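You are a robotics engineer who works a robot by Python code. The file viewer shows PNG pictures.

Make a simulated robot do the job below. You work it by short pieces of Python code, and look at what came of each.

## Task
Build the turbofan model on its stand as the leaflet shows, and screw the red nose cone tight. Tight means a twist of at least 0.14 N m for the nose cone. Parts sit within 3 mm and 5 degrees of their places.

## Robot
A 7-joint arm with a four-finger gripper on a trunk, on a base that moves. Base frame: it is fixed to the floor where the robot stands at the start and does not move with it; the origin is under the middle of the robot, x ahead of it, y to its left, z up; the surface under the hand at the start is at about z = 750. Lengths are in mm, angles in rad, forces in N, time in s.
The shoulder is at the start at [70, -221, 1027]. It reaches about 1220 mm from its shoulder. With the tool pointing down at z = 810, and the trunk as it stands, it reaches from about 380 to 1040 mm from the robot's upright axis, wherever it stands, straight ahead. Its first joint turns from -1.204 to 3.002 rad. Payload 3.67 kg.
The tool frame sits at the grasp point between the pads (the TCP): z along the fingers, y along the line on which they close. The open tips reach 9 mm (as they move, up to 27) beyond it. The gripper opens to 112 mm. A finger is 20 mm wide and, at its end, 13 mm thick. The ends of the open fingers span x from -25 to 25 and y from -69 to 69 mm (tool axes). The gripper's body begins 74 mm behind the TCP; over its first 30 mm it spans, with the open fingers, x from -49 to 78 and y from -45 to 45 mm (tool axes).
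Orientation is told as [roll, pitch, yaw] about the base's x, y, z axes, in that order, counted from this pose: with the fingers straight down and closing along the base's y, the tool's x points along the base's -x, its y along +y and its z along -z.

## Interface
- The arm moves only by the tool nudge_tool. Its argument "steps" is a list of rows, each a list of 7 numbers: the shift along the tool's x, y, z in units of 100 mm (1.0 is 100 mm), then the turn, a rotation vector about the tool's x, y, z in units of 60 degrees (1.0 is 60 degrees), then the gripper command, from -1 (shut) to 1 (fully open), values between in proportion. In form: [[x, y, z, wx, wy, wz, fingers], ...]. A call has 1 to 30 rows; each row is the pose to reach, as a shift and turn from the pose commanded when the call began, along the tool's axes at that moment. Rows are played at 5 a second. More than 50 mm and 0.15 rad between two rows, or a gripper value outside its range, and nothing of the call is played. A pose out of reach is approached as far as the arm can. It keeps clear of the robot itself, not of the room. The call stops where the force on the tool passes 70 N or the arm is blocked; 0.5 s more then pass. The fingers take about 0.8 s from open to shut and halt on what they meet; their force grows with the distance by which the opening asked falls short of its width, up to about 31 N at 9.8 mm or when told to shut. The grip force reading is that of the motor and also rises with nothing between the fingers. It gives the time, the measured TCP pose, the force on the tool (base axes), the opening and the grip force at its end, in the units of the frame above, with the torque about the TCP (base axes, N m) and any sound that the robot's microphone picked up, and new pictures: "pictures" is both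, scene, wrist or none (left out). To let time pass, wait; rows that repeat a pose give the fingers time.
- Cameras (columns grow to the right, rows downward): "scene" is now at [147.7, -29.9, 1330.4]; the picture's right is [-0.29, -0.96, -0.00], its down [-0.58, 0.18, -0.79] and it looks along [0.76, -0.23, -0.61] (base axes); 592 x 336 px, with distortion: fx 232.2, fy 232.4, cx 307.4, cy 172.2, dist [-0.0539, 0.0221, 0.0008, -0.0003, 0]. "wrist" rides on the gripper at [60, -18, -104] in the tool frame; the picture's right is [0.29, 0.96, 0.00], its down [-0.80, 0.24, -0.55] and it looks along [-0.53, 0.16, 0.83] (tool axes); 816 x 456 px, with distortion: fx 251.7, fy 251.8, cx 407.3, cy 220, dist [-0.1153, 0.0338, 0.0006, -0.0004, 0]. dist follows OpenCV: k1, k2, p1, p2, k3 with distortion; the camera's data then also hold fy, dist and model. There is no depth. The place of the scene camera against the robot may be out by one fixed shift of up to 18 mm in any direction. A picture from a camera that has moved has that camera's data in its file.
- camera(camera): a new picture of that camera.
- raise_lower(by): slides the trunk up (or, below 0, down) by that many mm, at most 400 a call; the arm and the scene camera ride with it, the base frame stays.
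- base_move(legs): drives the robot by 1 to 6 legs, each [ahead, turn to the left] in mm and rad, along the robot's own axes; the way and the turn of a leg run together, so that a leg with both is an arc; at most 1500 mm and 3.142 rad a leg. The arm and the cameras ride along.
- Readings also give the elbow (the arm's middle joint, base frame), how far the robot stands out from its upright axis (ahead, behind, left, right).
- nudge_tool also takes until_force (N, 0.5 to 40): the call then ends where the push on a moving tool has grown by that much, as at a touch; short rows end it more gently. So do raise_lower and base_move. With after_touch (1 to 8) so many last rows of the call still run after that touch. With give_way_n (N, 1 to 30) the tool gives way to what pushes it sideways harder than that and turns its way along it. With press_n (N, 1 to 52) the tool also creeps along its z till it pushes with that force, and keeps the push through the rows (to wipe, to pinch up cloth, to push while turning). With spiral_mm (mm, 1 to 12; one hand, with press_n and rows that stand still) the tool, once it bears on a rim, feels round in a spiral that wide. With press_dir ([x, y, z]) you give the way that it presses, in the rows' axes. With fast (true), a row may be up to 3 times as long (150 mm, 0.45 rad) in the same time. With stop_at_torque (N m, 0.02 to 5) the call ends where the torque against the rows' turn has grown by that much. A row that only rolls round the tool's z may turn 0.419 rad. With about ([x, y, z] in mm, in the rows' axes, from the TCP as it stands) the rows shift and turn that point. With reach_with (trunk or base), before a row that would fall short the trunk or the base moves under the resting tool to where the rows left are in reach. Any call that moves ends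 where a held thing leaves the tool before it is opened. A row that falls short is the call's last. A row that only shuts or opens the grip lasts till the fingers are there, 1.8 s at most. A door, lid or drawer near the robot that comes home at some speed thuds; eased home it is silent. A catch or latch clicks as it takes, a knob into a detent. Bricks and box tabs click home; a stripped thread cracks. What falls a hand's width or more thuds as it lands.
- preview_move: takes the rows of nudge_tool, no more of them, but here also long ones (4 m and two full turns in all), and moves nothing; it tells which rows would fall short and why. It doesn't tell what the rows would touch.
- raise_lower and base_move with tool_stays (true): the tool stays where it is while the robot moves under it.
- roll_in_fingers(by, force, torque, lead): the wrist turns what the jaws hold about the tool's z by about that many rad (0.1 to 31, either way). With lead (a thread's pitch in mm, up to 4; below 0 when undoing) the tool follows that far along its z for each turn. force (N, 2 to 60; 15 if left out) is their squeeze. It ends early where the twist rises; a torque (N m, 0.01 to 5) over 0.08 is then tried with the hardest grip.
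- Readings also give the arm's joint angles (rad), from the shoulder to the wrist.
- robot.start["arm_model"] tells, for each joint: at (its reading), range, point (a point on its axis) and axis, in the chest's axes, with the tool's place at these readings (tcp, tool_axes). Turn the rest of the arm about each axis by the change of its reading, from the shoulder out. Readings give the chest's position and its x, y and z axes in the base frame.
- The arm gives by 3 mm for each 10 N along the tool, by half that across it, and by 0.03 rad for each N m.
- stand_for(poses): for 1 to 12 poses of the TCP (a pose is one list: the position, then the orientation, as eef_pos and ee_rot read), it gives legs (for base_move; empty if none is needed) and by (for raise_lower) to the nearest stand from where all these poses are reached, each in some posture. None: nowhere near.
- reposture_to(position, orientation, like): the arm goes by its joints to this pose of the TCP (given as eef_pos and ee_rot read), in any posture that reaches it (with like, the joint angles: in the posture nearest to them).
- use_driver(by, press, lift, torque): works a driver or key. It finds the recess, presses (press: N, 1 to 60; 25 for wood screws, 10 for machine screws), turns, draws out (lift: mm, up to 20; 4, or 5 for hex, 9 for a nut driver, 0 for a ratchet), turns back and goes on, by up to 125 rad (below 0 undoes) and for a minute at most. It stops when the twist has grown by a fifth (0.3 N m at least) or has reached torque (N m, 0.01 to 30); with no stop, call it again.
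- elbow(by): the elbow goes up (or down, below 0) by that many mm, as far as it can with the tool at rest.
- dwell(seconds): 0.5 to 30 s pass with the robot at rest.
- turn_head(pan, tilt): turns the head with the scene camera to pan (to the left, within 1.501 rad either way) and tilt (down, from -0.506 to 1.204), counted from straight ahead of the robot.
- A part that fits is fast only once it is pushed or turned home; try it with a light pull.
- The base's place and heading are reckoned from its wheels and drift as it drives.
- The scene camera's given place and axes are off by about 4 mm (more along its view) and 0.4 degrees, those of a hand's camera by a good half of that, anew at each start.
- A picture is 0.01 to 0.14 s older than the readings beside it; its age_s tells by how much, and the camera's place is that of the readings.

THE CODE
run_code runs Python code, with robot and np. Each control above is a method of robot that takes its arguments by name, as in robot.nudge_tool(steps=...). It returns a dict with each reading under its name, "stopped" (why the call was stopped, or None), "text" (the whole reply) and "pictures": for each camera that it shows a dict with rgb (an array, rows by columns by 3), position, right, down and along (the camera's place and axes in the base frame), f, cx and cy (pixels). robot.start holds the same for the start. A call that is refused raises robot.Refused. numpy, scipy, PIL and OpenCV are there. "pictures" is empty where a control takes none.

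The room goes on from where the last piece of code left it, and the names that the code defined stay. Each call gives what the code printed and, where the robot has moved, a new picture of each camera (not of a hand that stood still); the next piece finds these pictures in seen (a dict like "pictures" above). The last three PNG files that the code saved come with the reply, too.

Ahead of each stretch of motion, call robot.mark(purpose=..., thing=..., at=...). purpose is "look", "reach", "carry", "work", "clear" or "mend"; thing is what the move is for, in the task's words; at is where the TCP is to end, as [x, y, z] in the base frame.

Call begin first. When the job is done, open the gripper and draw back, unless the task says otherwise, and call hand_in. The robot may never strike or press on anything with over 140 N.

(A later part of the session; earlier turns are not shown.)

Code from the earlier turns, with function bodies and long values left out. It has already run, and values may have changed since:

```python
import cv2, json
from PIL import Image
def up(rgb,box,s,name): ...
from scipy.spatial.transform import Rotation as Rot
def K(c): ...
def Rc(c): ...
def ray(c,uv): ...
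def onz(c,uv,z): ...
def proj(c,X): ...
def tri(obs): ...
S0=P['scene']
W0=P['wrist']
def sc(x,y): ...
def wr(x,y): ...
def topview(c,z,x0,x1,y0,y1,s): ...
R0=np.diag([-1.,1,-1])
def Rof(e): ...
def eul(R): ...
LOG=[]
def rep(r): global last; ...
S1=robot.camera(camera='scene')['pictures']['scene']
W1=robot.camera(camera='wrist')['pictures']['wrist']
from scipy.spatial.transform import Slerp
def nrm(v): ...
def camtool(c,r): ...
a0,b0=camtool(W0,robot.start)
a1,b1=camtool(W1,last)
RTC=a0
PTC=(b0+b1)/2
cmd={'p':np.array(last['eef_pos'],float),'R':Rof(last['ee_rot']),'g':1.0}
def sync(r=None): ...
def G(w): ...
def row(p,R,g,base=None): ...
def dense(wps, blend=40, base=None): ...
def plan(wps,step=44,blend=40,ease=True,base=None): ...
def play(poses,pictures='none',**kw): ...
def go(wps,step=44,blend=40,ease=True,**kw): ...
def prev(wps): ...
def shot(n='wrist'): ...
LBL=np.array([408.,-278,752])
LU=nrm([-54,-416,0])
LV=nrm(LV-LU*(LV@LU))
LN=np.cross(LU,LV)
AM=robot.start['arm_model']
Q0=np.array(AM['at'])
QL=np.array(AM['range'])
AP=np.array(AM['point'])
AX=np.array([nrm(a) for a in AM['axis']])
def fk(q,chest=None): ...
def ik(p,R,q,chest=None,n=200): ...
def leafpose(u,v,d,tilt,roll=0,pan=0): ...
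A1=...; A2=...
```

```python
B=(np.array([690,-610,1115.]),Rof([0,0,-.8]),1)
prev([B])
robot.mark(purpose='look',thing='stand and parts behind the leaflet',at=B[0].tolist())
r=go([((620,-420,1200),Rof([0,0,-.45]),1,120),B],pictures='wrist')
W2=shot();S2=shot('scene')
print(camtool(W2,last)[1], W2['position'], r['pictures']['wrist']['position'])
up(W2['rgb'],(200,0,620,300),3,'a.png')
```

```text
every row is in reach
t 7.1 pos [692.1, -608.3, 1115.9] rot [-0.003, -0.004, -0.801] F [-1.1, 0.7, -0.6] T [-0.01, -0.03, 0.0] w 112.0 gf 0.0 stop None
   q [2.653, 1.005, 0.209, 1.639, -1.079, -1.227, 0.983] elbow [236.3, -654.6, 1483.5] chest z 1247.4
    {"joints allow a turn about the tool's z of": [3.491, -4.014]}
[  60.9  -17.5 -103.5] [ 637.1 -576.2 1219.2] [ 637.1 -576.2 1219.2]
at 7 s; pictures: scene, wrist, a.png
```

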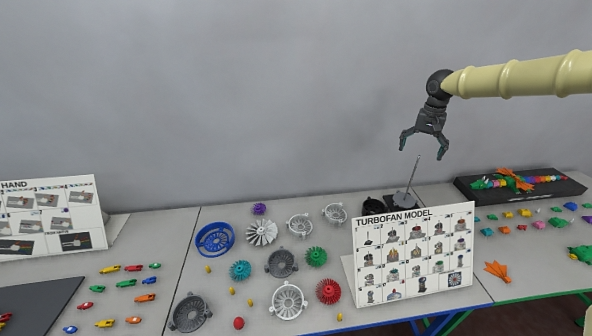

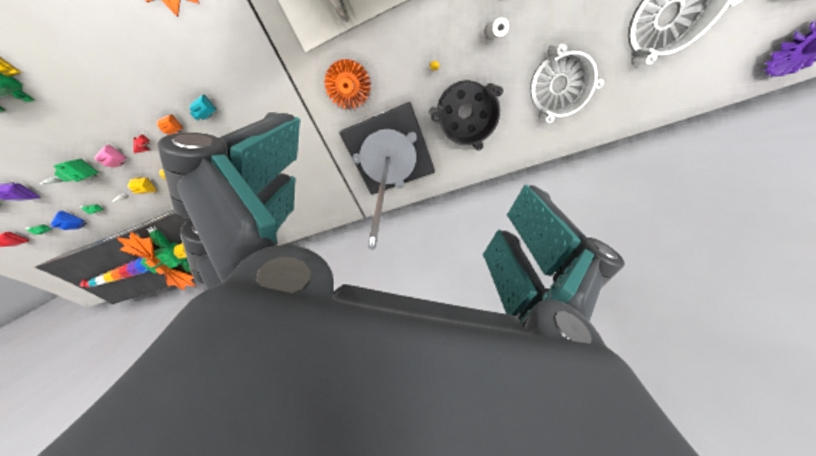

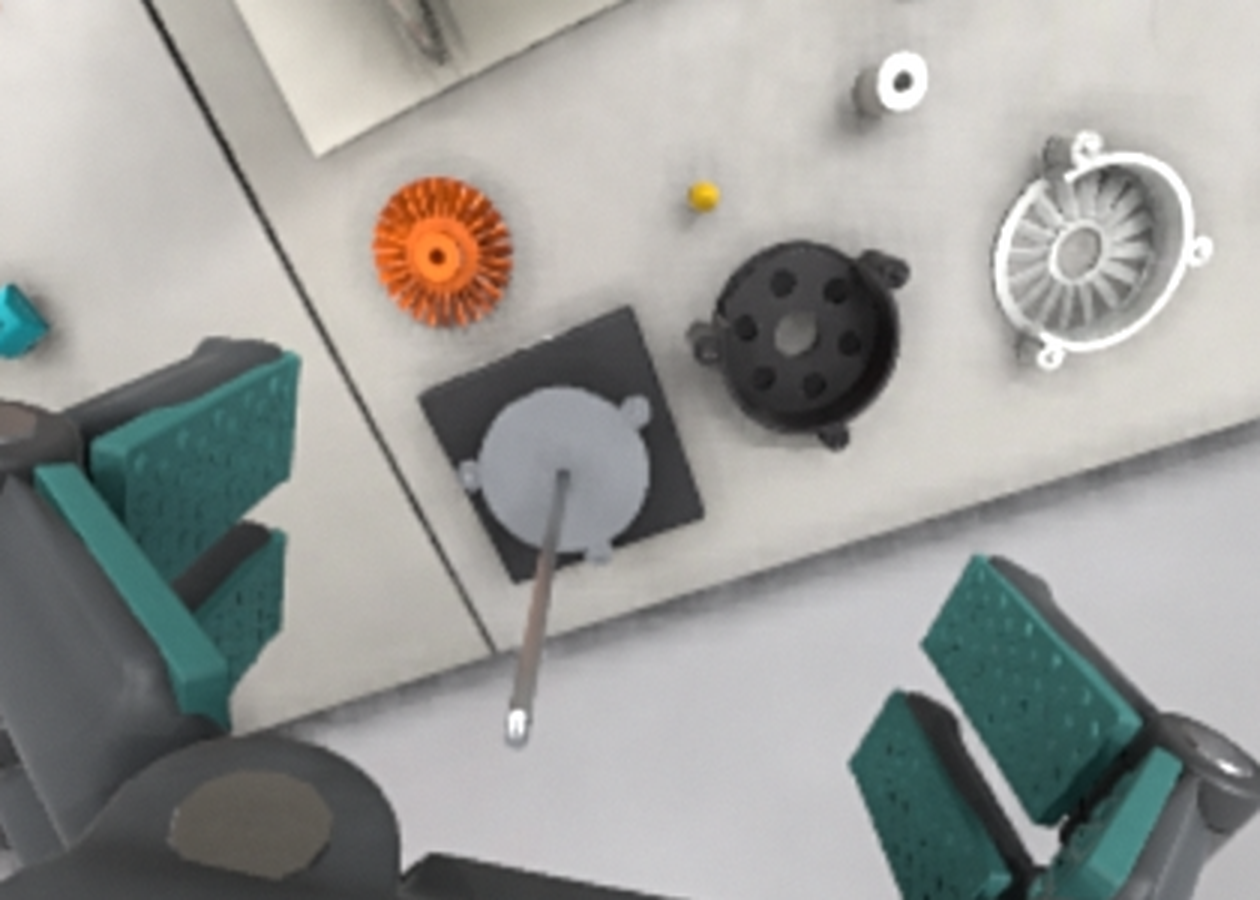

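```python
CT=[camtool(W0,robot.start),camtool(W1,LOG[0]),camtool(W2,last)]
A1=leafpose(215,262,188,-.1,0,.15);A2=leafpose(215,140,188,-.1,0,.15)
robot.mark(purpose='look',thing='leaflet',at=A1[0].tolist())
r=go([((470,-500,1125),Rof([.12,-.2,-.5]),-.9,70),(A1[0],A1[1],-.9)])
L1=shot();CT.append(camtool(L1,last))
def leafview(c,s=3,u0=0,u1=420,v0=0,v1=305):
    us=np.arange(u0,u1,1/s);vs=np.arange(v1,v0,-1/s);U,V=np.meshgrid(us,vs)
    uv=proj(c,LBL+U.reshape(-1,1)*LU+V.reshape(-1,1)*LV).astype(np.float32)
    return cv2.remap(c['rgb'],uv[:,0].reshape(U.shape),uv[:,1].reshape(U.shape),cv2.INTER_LANCZOS4)
Image.fromarray(leafview(L1,4,v0=50)).save('a.png')
```

```text
[ 437.6 -481.4 1000.7] [0.21, -0.35, -0.35] tip gap 48 wrist [ 352.1 -498.3 1204.9] 396
[ 380.2 -474.   893.3] [0.21, -0.35, -0.35] tip gap 48 wrist [ 294.7 -490.8 1097.5] 380
t 10.7 pos [439.0, -481.1, 1001.2] rot [0.204, -0.355, -0.35] F [1.0, -0.2, -0.4] T [-0.01, -0.02, 0.03] w 4.9 gf 0.1 stop None
   q [2.538, 2.133, 0.784, 2.478, -1.911, -1.593, 0.782] elbow [-53.3, -674.3, 1024.6] chest z 1246.1
    {"joints allow a turn about the tool's z of": [2.269, -3.84]}
at 11 s; pictures: scene, wrist, a.png
```

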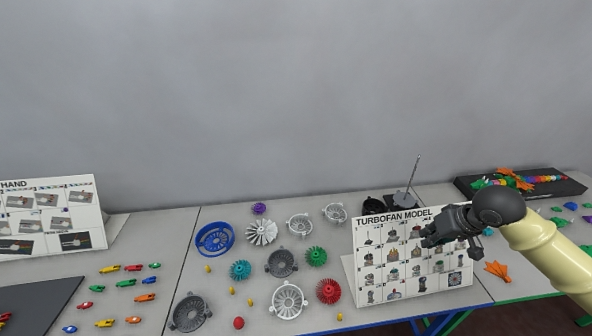

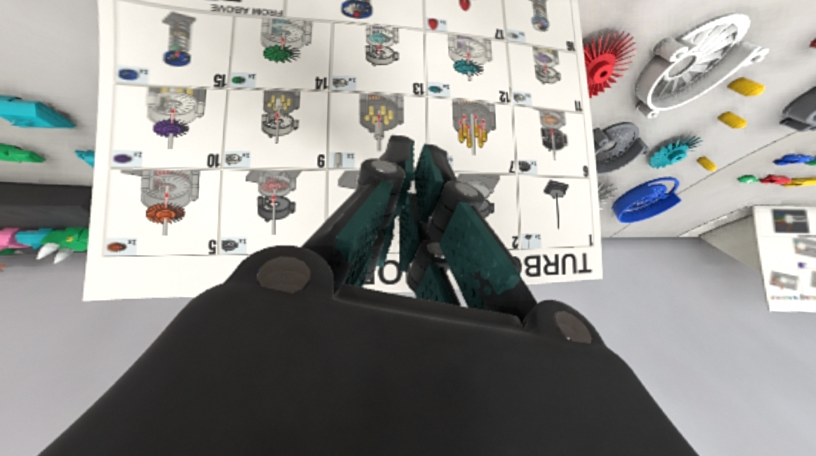

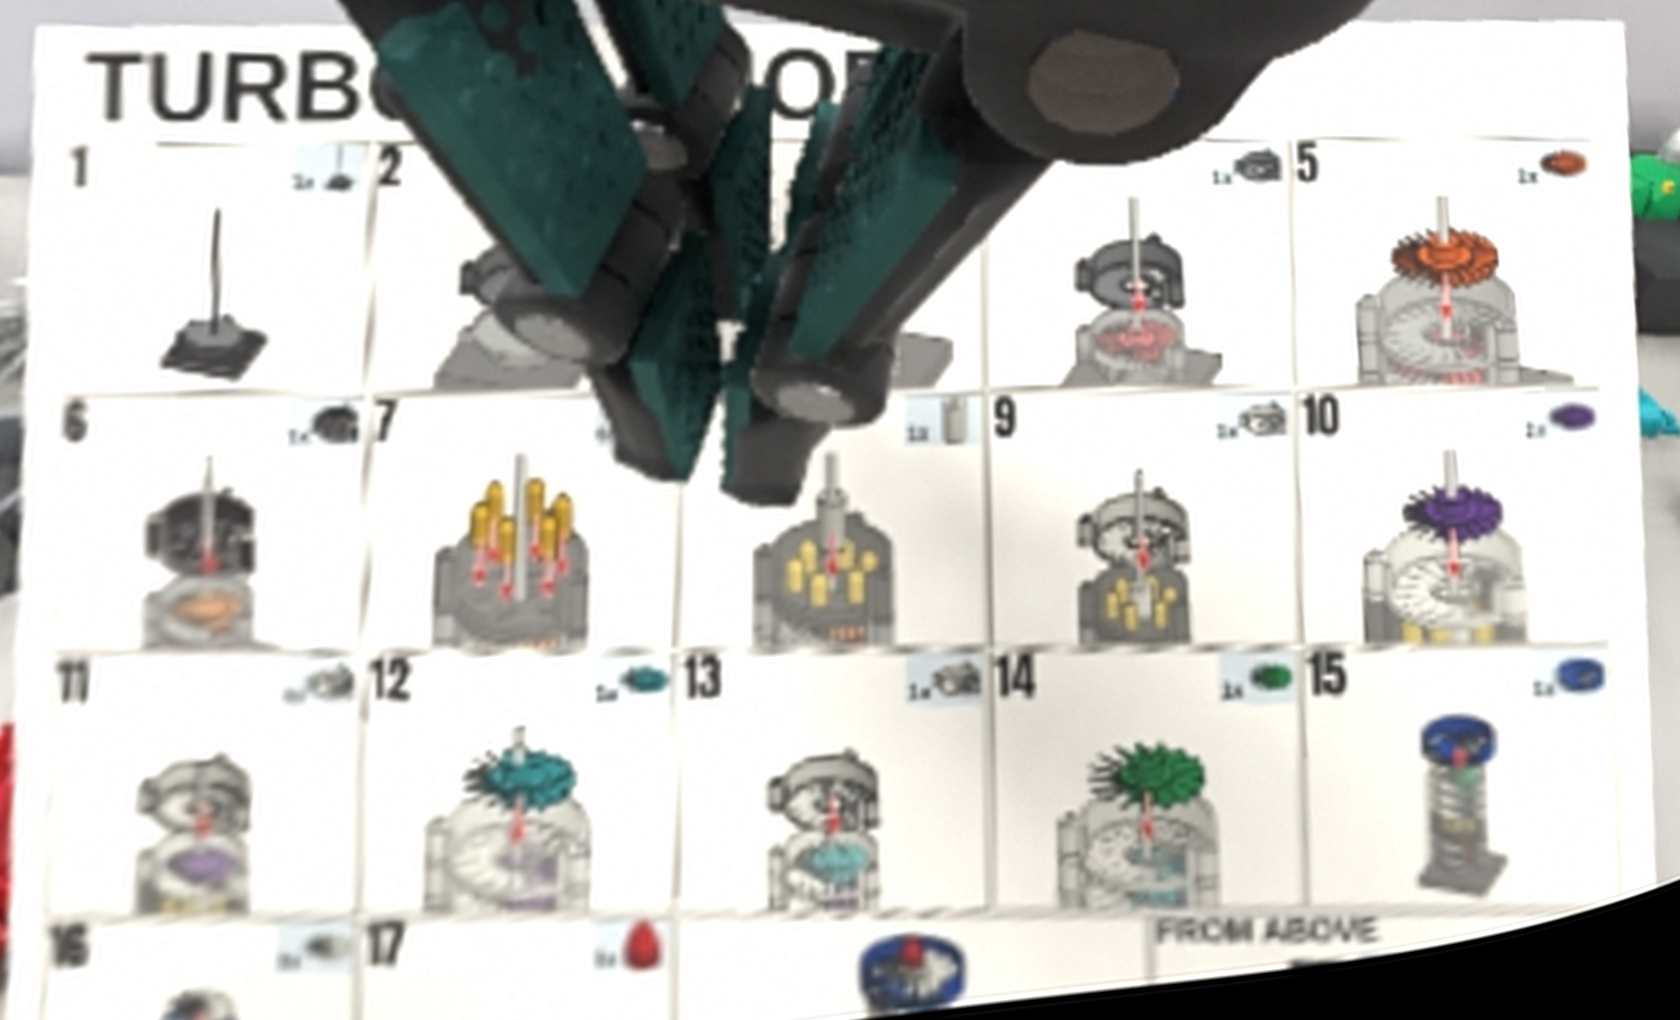

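```python
A2=leafpose(215,160,180,-.1,0,.15)
prev([A2])
robot.mark(purpose='look',thing='leaflet',at=A2[0].tolist())
r=go([(A2[0],A2[1],-.9)])
L2=shot();CT.append(camtool(L2,last))
Image.fromarray(leafview(L2,4,v0=0,v1=220)).save('a.png')
Image.fromarray(leafview(L1,8,u0=240,v0=140,v1=275)).save('b.png')
```

```text
[ 396.6 -476.1  907.1] [0.21, -0.35, -0.35] tip gap 40 wrist [ 311.1 -493.  1111.3] 387
every row is in reach
t 11.9 pos [398.8, -474.9, 908.1] rot [0.204, -0.355, -0.35] F [-0.2, 0.2, 0.4] T [0.03, 0.0, 0.03] w 4.9 gf 0.0 stop None
   q [2.403, 2.302, 0.698, 2.499, -2.101, -1.473, 0.668] elbow [-130.8, -626.5, 984.2] chest z 1246.2
    {"joints allow a turn about the tool's z of": [2.443, -4.014]}
at 12 s; pictures: scene, wrist, a.png, b.png
```

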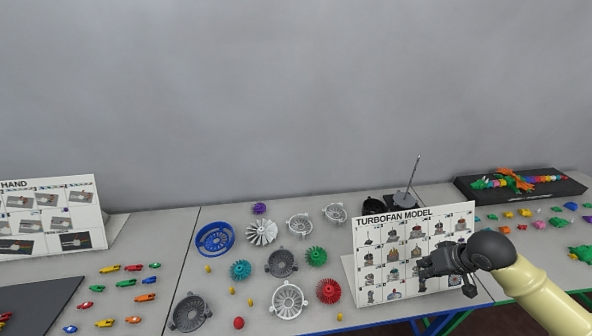

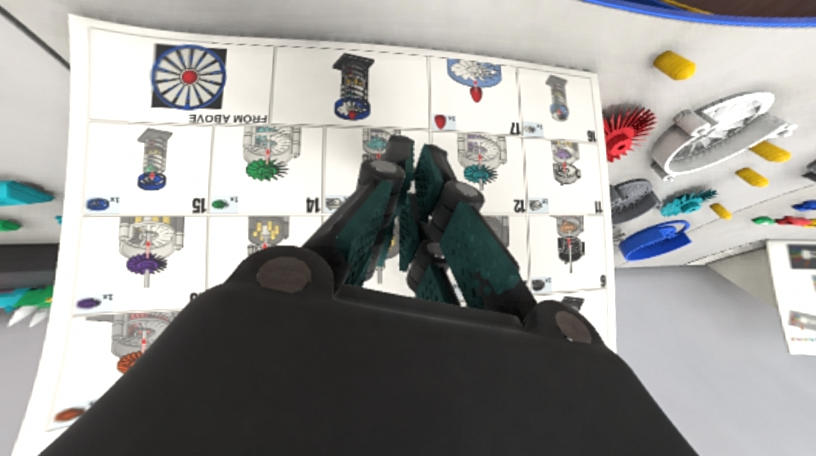

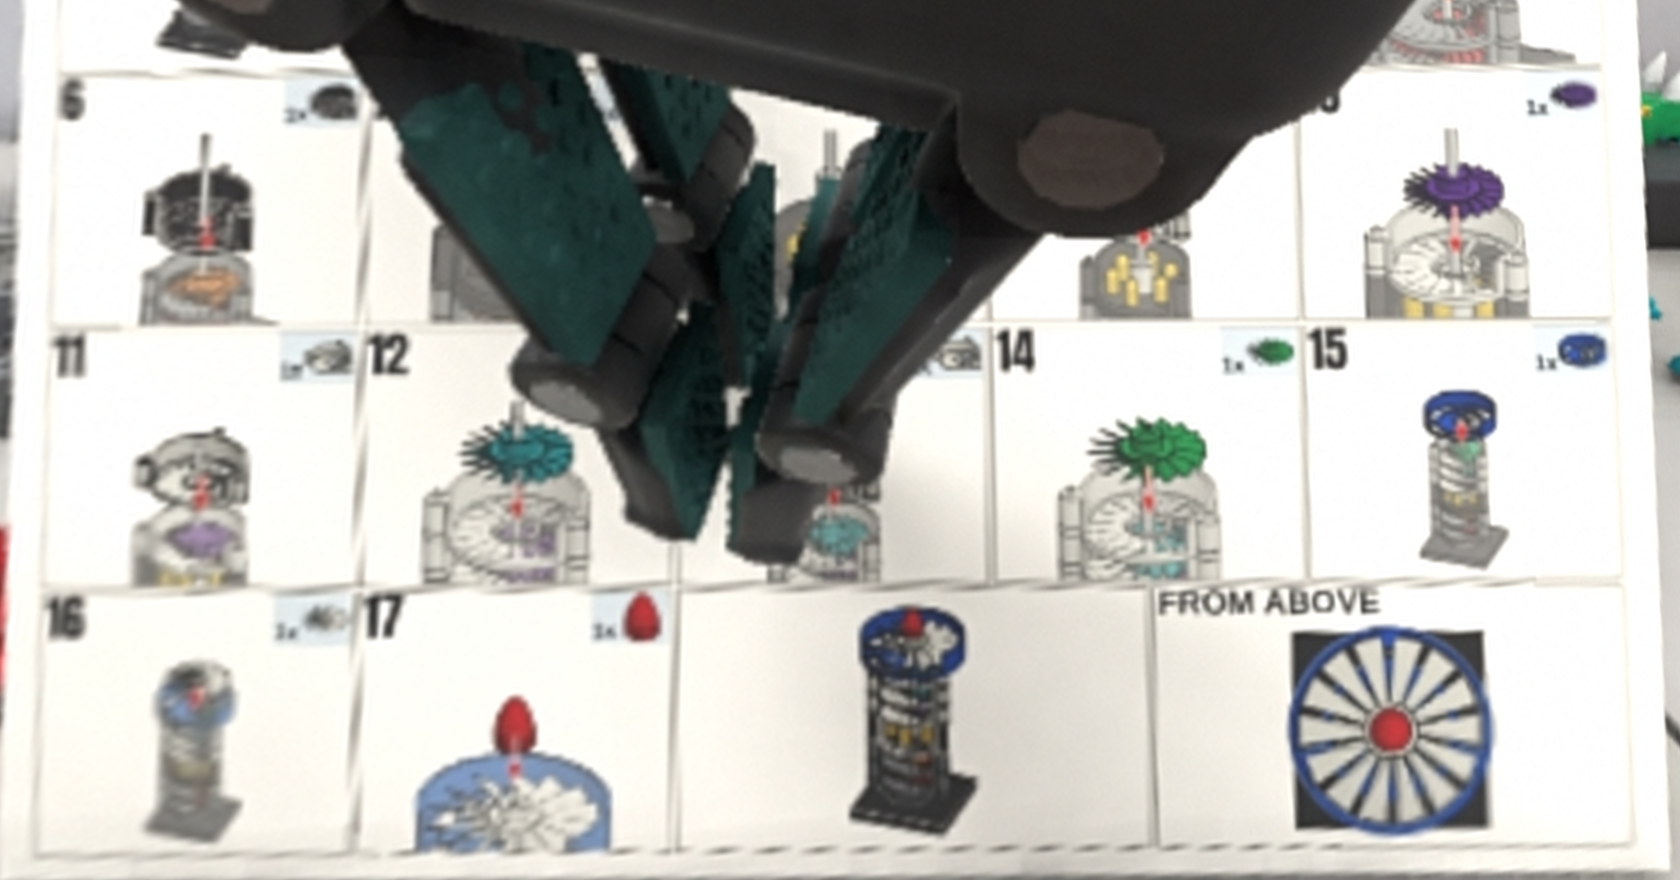

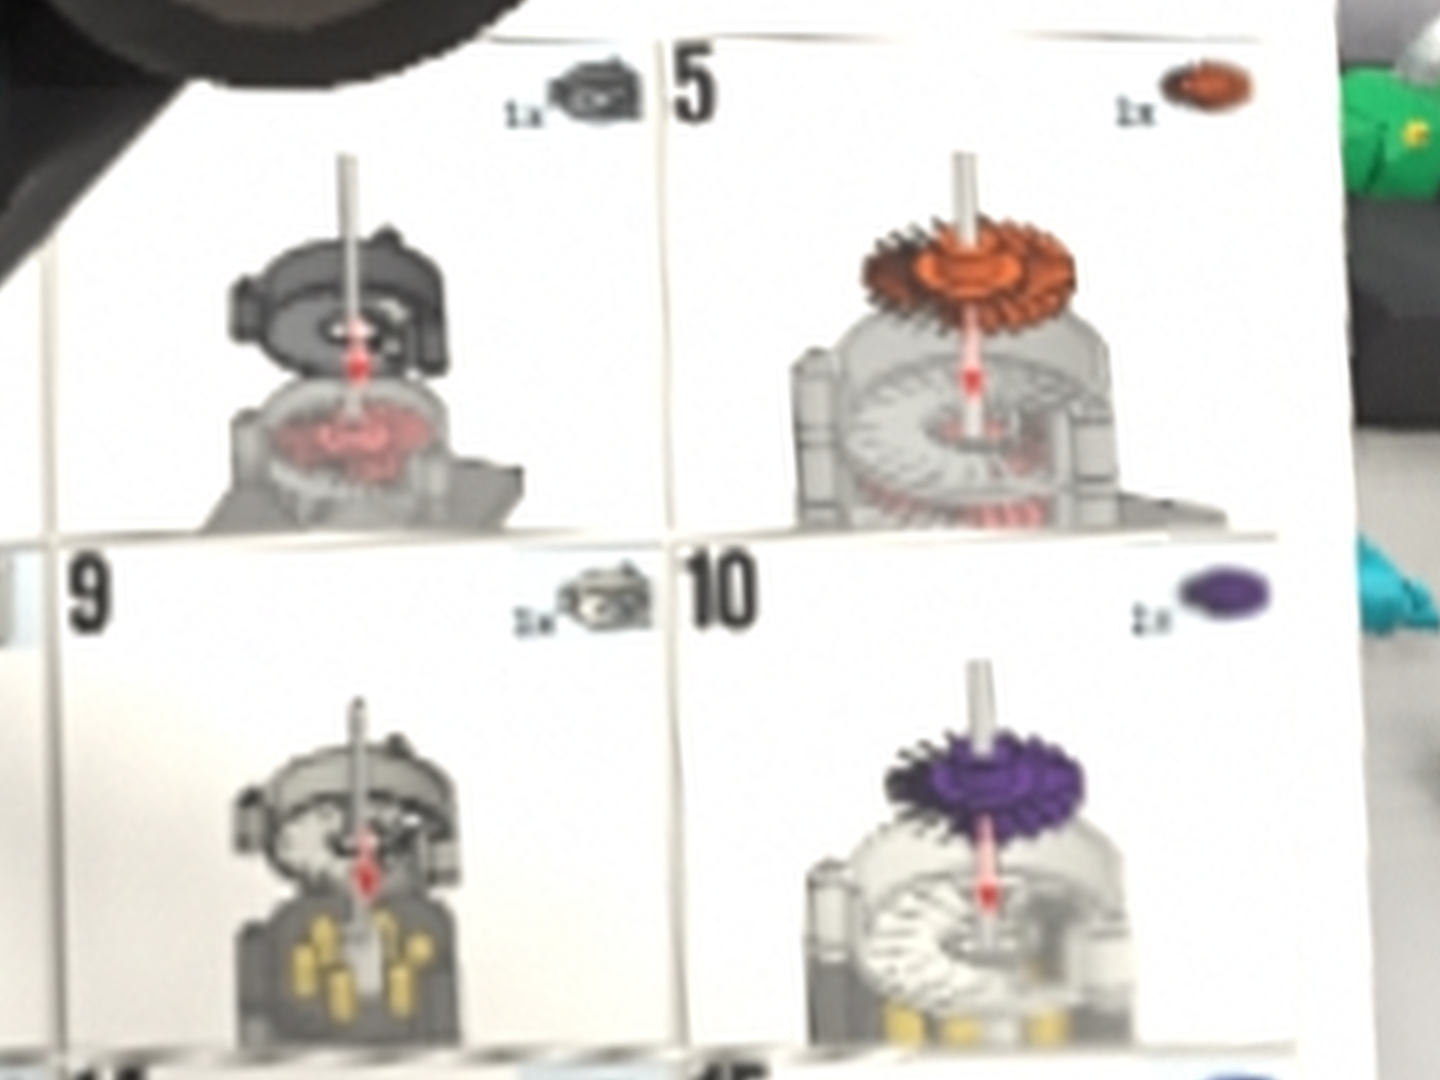

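```python
def crop(c,box,s,grid=10):
    x0,y0,x1,y1=box
    im=cv2.resize(c['rgb'][y0:y1,x0:x1],None,fx=s,fy=s,interpolation=cv2.INTER_CUBIC)
    im=np.ascontiguousarray(im)
    if grid:
        for x in range(-(-x0//grid)*grid,x1,grid):
            X=int((x-x0+.5)*s); cv2.line(im,(X,0),(X,8),(255,0,255),1); cv2.putText(im,str(x),(X-12,20),0,.4,(255,0,255),1)
        for y in range(-(-y0//grid)*grid,y1,grid):
            Y=int((y-y0+.5)*s); cv2.line(im,(0,Y),(8,Y),(255,0,255),1); cv2.putText(im,str(y),(10,Y+4),0,.4,(255,0,255),1)
    return im
def save(n,*ims):
    h=max(i.shape[0] for i in ims)
    Image.fromarray(np.hstack([np.pad(i,((0,h-i.shape[0]),(0,4),(0,0))) for i in ims])).save(n)
def gam(c,g):
    d=dict(c); d['rgb']=(255*(c['rgb']/255.)**g).astype(np.uint8); return d
save('a.png',crop(W2,(335,95,445,260),8),crop(gam(W2,.5),(420,70,510,160),8))
save('b.png',crop(W0,(0,110,200,230),8))
save('c.png',crop(L2,(640,40,816,190),8))
for a,b in CT: print(b,Rot.from_matrix(RTC.T@a).as_rotvec()*1000)
```

```text
[  61.3  -17.7 -103.9] [0. 0. 0.]
[  60.3  -16.7 -103.1] [-0.7 -2.6  0.3]
[  60.9  -17.5 -103.5] [-2.8  0.8  0.6]
[  59.9  -16.8 -104.4] [ 1.5 -0.3  1.7]
[  61.1  -18.2 -102.9] [0.9 0.2 0.8]
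at 12 s; pictures: a.png, b.png, c.png
```

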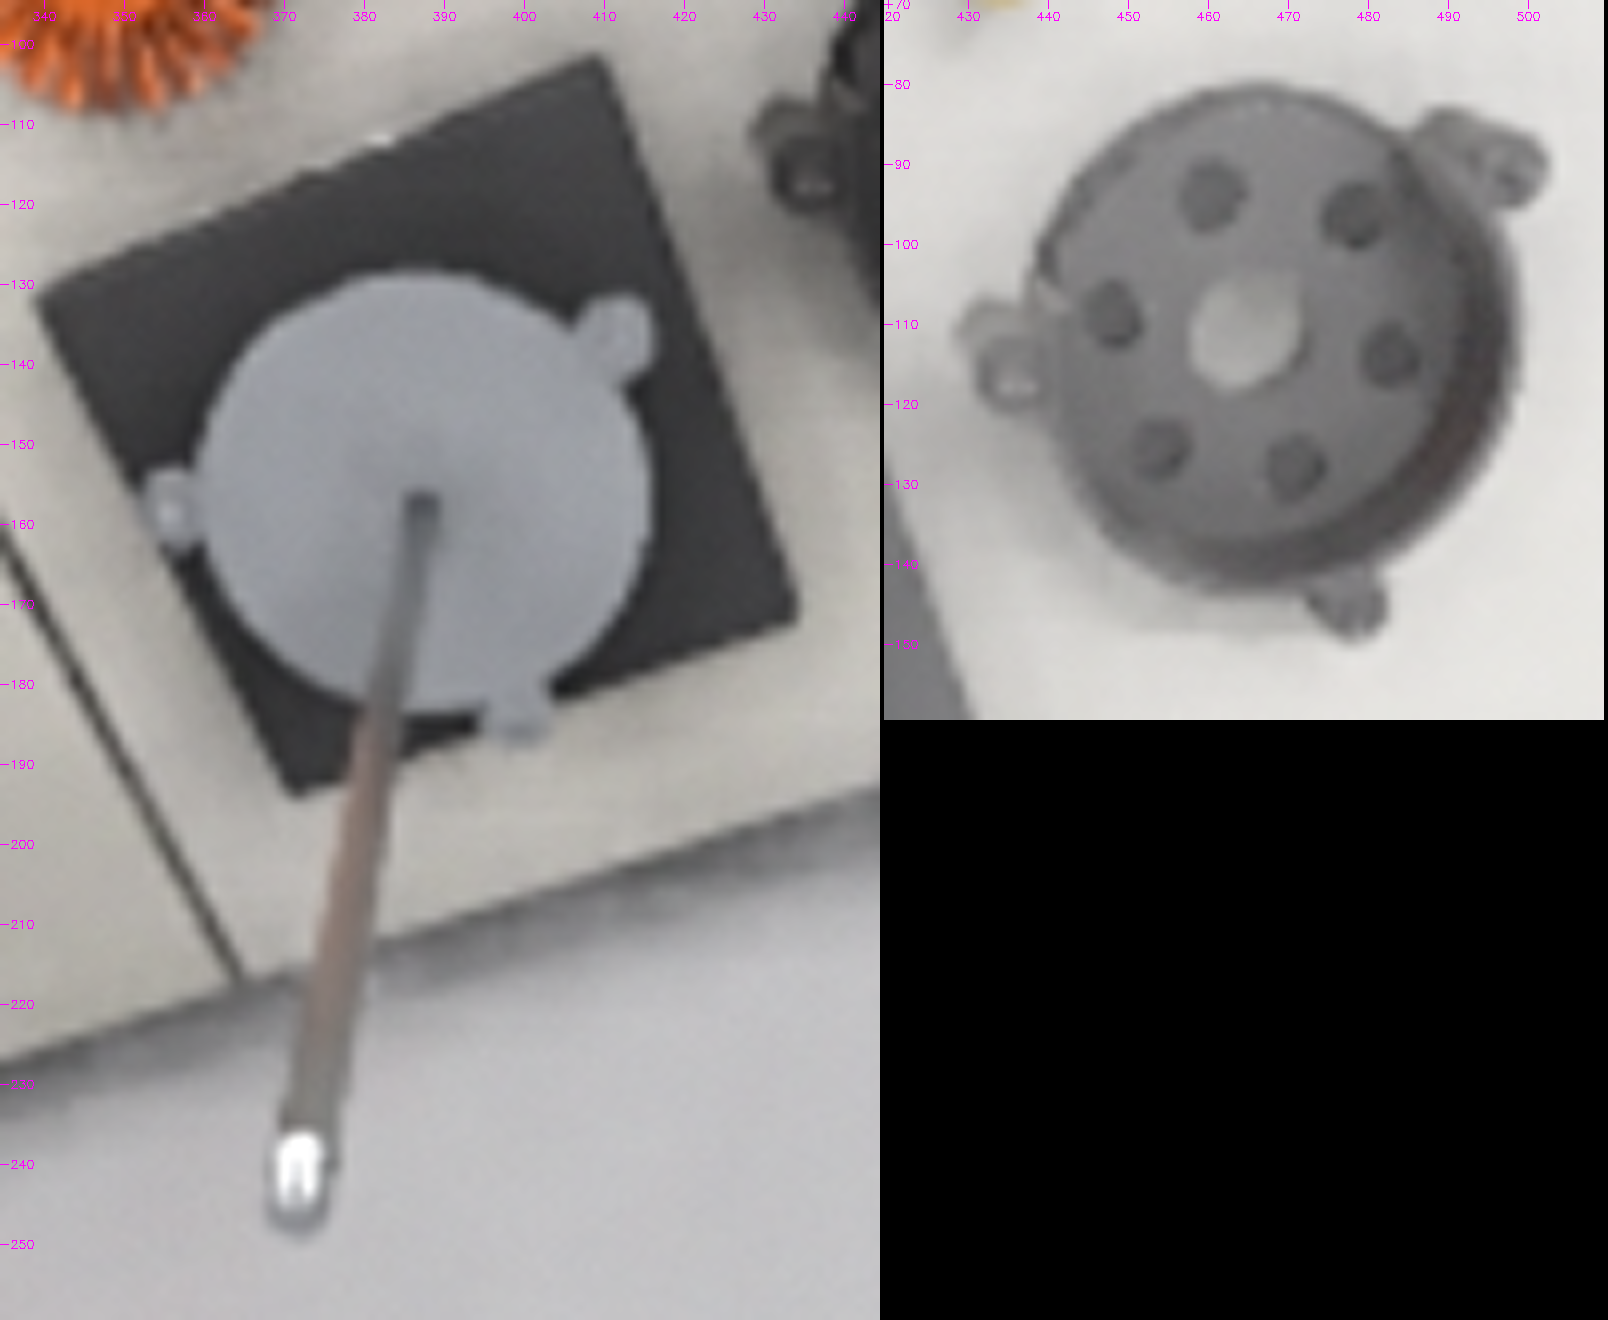

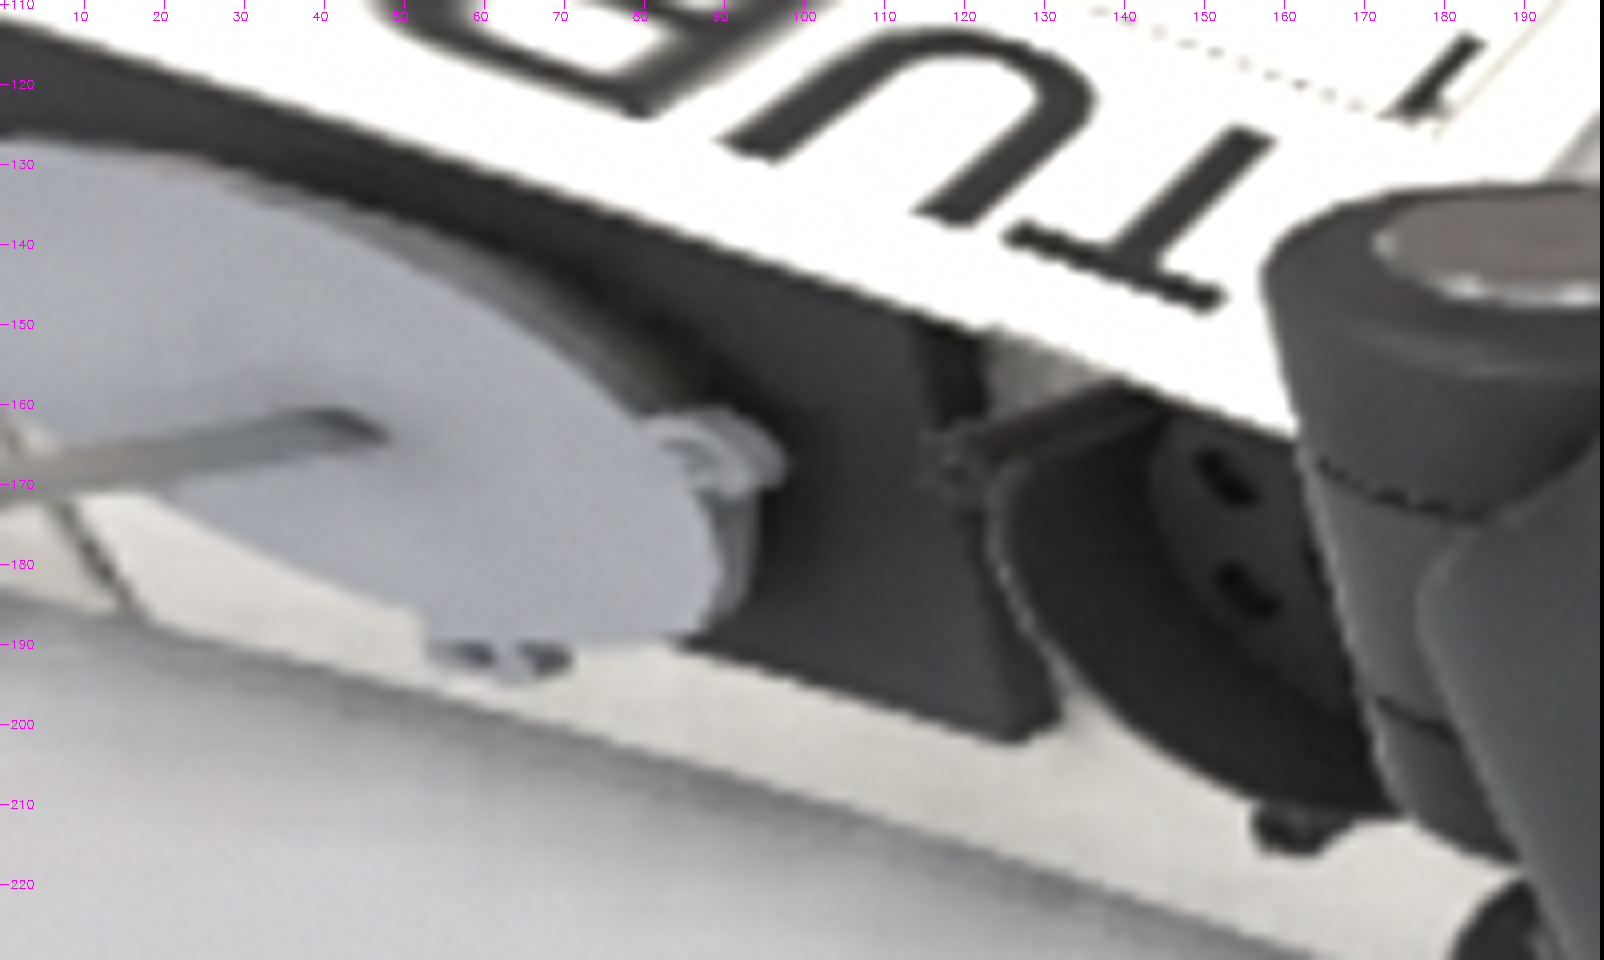

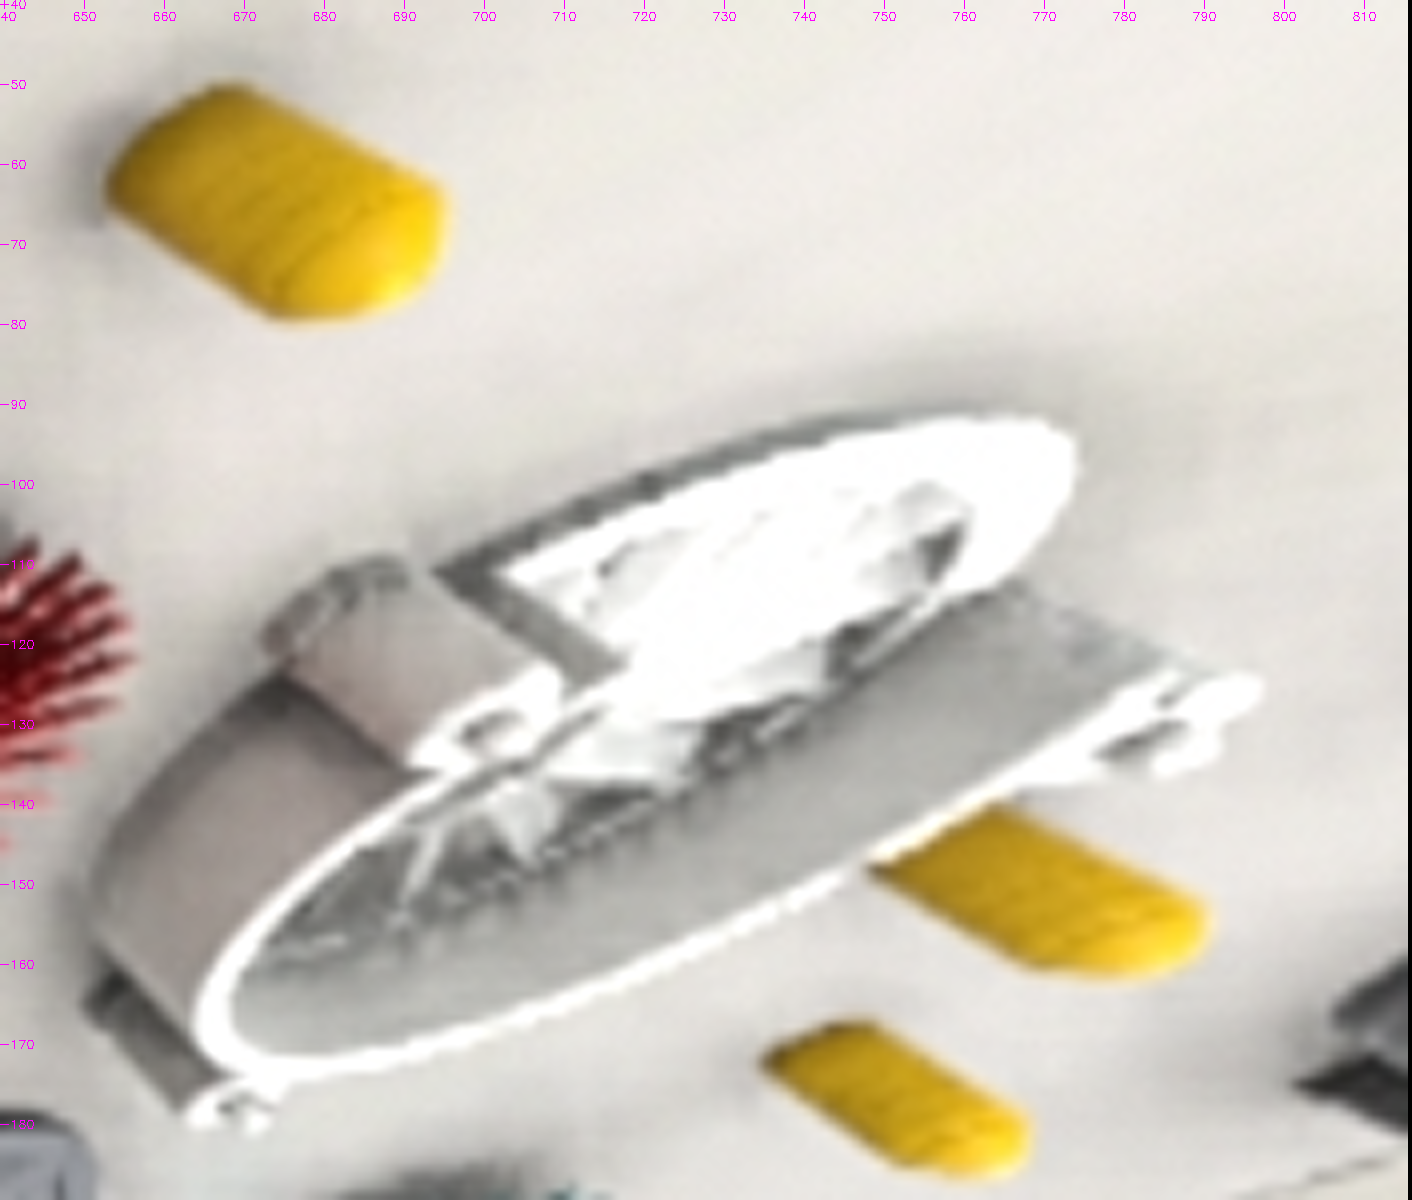

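```python
RTC=Rot.from_matrix([a for a,b in CT]).mean().as_matrix(); PTC=np.mean([b for a,b in CT],0); print(PTC)
print('base',*tri([(W2,(387.2,158)),(W0,(42,163)),(W1,(163,133))]))
print('tip',*tri([(W2,(371.6,246)),(W1,(19,166))]))
print('lugL',*tri([(W2,(411,136.5)),(W0,(87,166.5))]))
print('lugB',*tri([(W2,(398.7,184)),(W0,(62,191))]))
print('lugR',*tri([(W2,(356,158)),(W1,(141,115))]))
print('plate corner',*tri([(W2,(434,172)),(W0,(126,202))]))
print('plate',onz(W2,[(339,132),(409.5,101),(434,172),(371.5,194)],762))
print('blk lug',*tri([(W2,(435.5,116.5)),(W0,(119,167))]),*tri([(W2,(478,145.5)),(W0,(162,213))]))
print('white lugs',*tri([(L2,(701,131)),(W0,(428.5,70))]),*tri([(L2,(670,178)),(W0,(438,135))]),*tri([(L2,(784,132)),(W0,(493,103))]))
print('pin',*tri([(L2,(692,69)),(W1,(388,18)),(L1,(1000,0))][:2]))
def tv(c,z,cx,cy,h,s,grid=10):
    im=np.ascontiguousarray(topview(c,z,cx-h,cx+h,cy-h,cy+h,s))
    for x in range(int(np.ceil((cx-h)/grid))*grid,int(cx+h),grid):
        Y=int((cx+h-x)*s); cv2.line(im,(0,Y),(8,Y),(255,0,255),1); cv2.putText(im,str(x),(10,Y+4),0,.35,(255,0,255),1)
    for y in range(int(np.ceil((cy-h)/grid))*grid,int(cy+h),grid):
        X=int((cy+h-y)*s); cv2.line(im,(X,0),(X,8),(255,0,255),1)
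        if y%(2*grid)==0 or s>=5: cv2.putText(im,str(y),(X-14,20),0,.35,(255,0,255),1)
    return im
save('a.png',tv(W2,805,748,-668,80,5),tv(gam(W2,.5),760,765,-520,80,5))
save('b.png',tv(gam(W0,.7),778,622,-84,80,5),tv(gam(W0,.7),778,536,222,80,5))
```

```text
[  60.7  -17.4 -103.6]
base [ 754.2 -683.4  799.2] [array([-0.1,  0.7]), array([-4. , -0.3]), array([ 1.9, -0.2])]
tip [ 751.4 -679.2 1038.8] [array([-0.6, -0.8]), array([0.1, 0.6])]
lugL [ 742.7 -628.5  794.3] [array([0.6, 0.4]), array([-0.5, -0.7])]
lugB [ 810.9 -691.9  790.9] [array([0.6, 0.5]), array([-0.6, -0.8])]
lugR [ 726.1 -730.9  797.4] [array([-0.3, -0.2]), array([0.2, 0.3])]
plate corner [ 830.8 -626.6  765.1] [array([0., 0.]), array([-0. , -0.1])]
plate [[ 678.1 -742.1  762. ]
 [ 694.8 -605.9  762. ]
 [ 832.  -627.   762. ]
 [ 813.5 -760.4  762. ]]
blk lug [ 730.9 -578.8  794.3] [array([-0.6, -0.5]), array([0.4, 0.7])] [ 812.5 -534.1  790.8] [array([0.4, 0.3]), array([-0.1, -0.4])]
white lugs [ 462.2 -124.5  776.5] [array([ 0.2, -0.1]), array([-0.1,  0.1])] [542.6 -81.9 776.5] [array([ 0.4, -0.2]), array([-0.2,  0.2])] [474.  -21.7 776.7] [array([ 0.2, -0.1]), array([-0.1,  0.1])]
pin [ 396.  -213.   777.6] [array([-2.9,  2.1]), array([ 0.5, -0.8])]
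at 12 s; pictures: a.png, b.png
```

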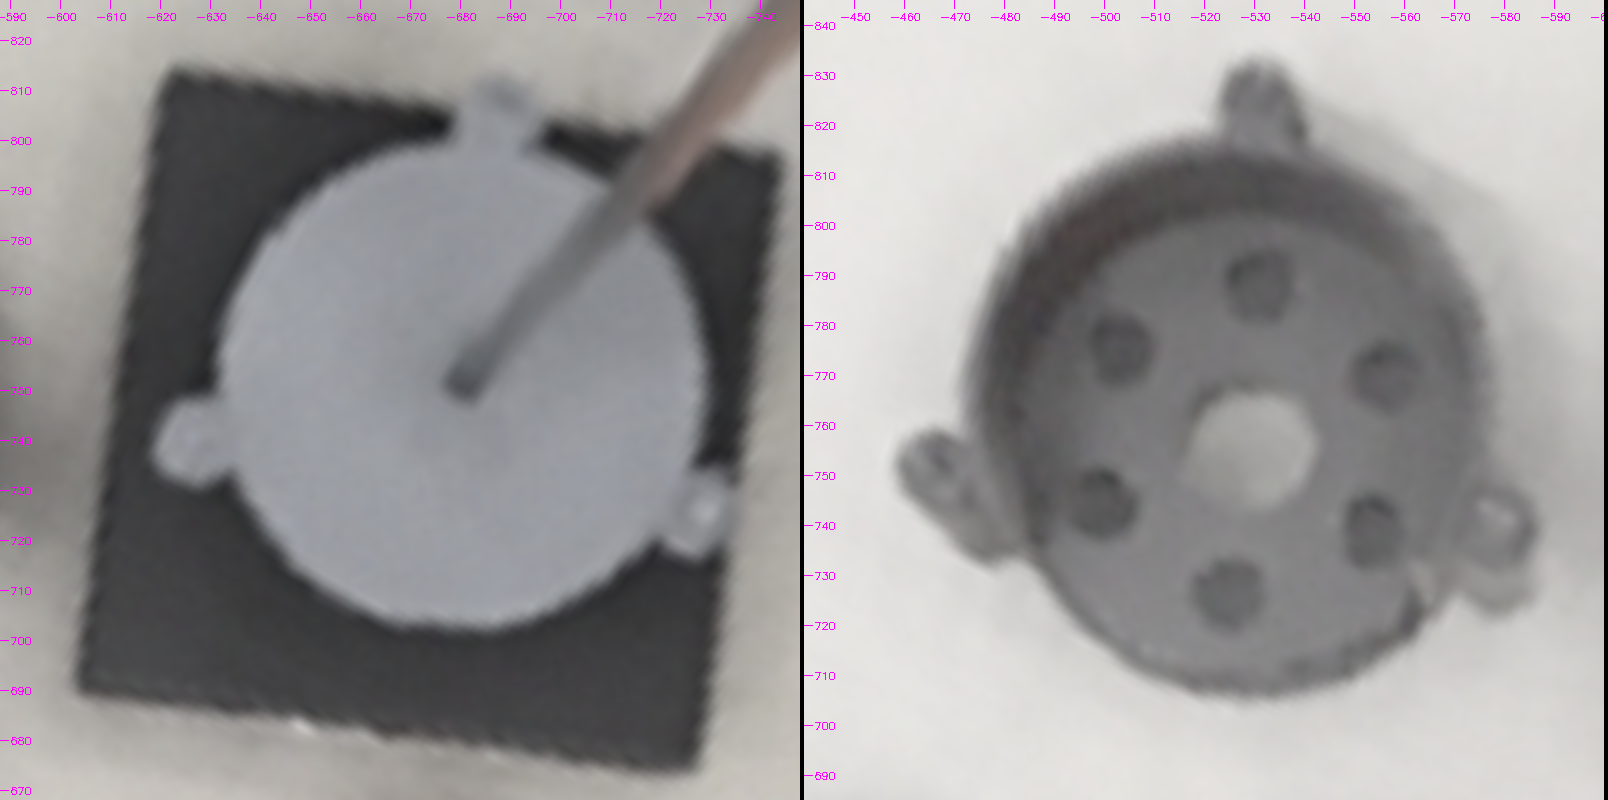

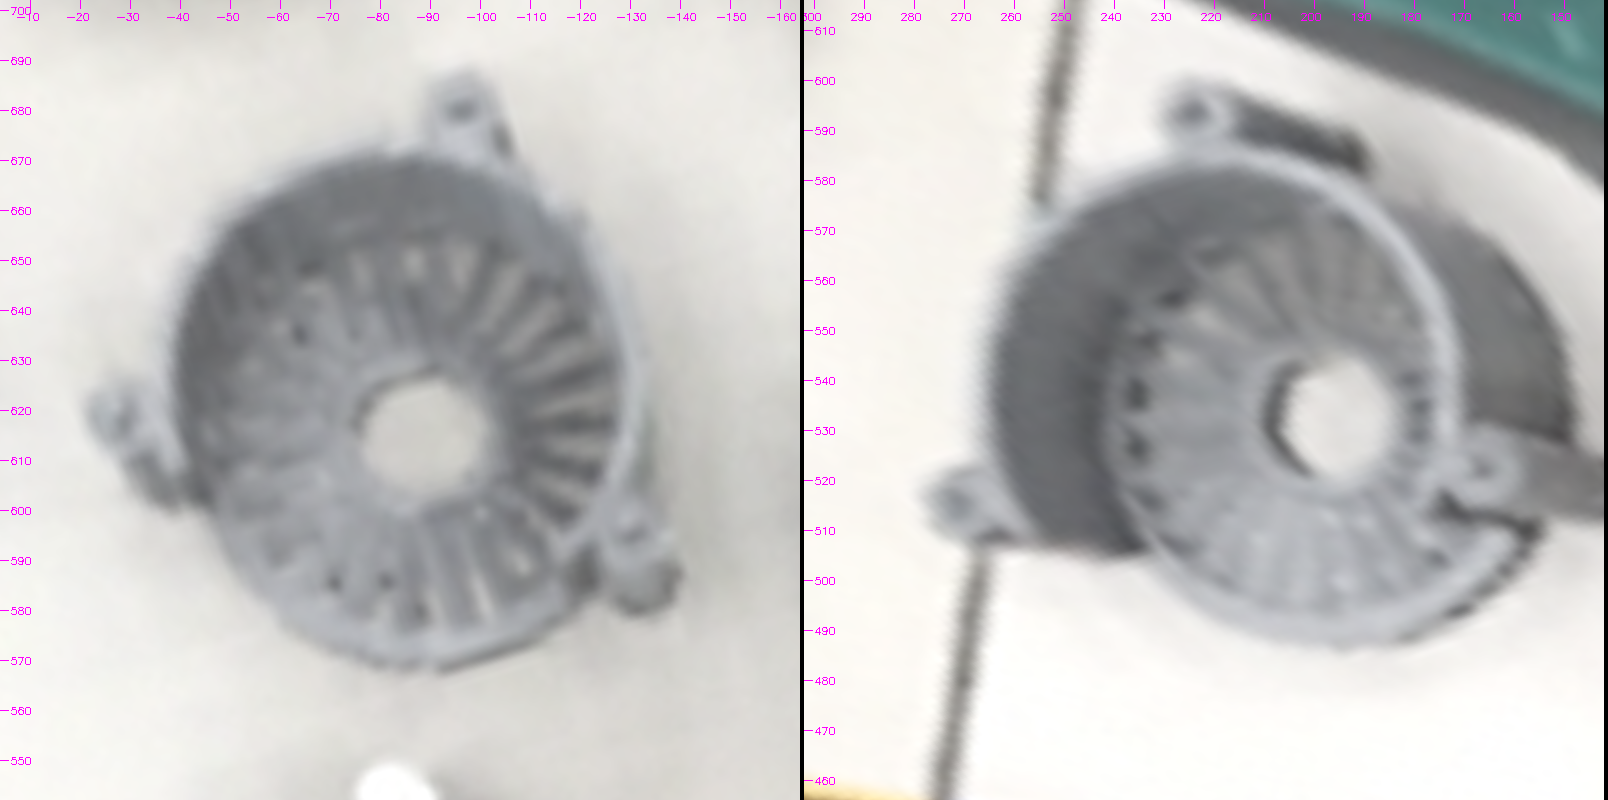

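```python
def overlay(c,pts,box,s,col=(255,0,0),im=None,rad=2,line=False):
    if im is None: im=crop(c,box,s)
    uv=proj(c,pts).reshape(-1,2); q=((uv-np.array(box[:2])+.5)*s-.5)
    if line: cv2.polylines(im,[np.round(q*16).astype(np.int32)],False,col,1,cv2.LINE_AA,4)
    else:
        for a in q: cv2.circle(im,(int(round(a[0])),int(round(a[1]))),rad,col,-1)
    return im
p0=np.array([520,-137.5,1057.4]);
box=(240,0,380,185)
im=crop(gam(S0,.6),box,7)
for z in (0,-74,-104,-150,-222):
    im=overlay(S0,[p0+R0@np.array([0,y,z]) for y in range(-80,81,10)],box,7,im=im)
box2=(385,55,480,170)
im2=crop(gam(S2,.6),box2,10)
pB=np.array([692,-608.3,1115.9]);RB=Rof([0,0,-.8])
for z in (0,-74,-104,-150,-222):
    im2=overlay(S2,[pB+RB@np.array([0,y,z]) for y in range(-80,81,10)],box2,10,im=im2)
save('a.png',im,im2)
save('b.png',tv(gam(W0,2),760,486,-76,70,4),tv(gam(W0,2),760,775,-198,70,4),tv(gam(W2,2),760,792,-368,70,4))
S3=shot('scene')
save('c.png',crop(gam(S3,.6),(405,215,540,320),9))
```

```text
at 12 s; pictures: a.png, b.png, c.png
```

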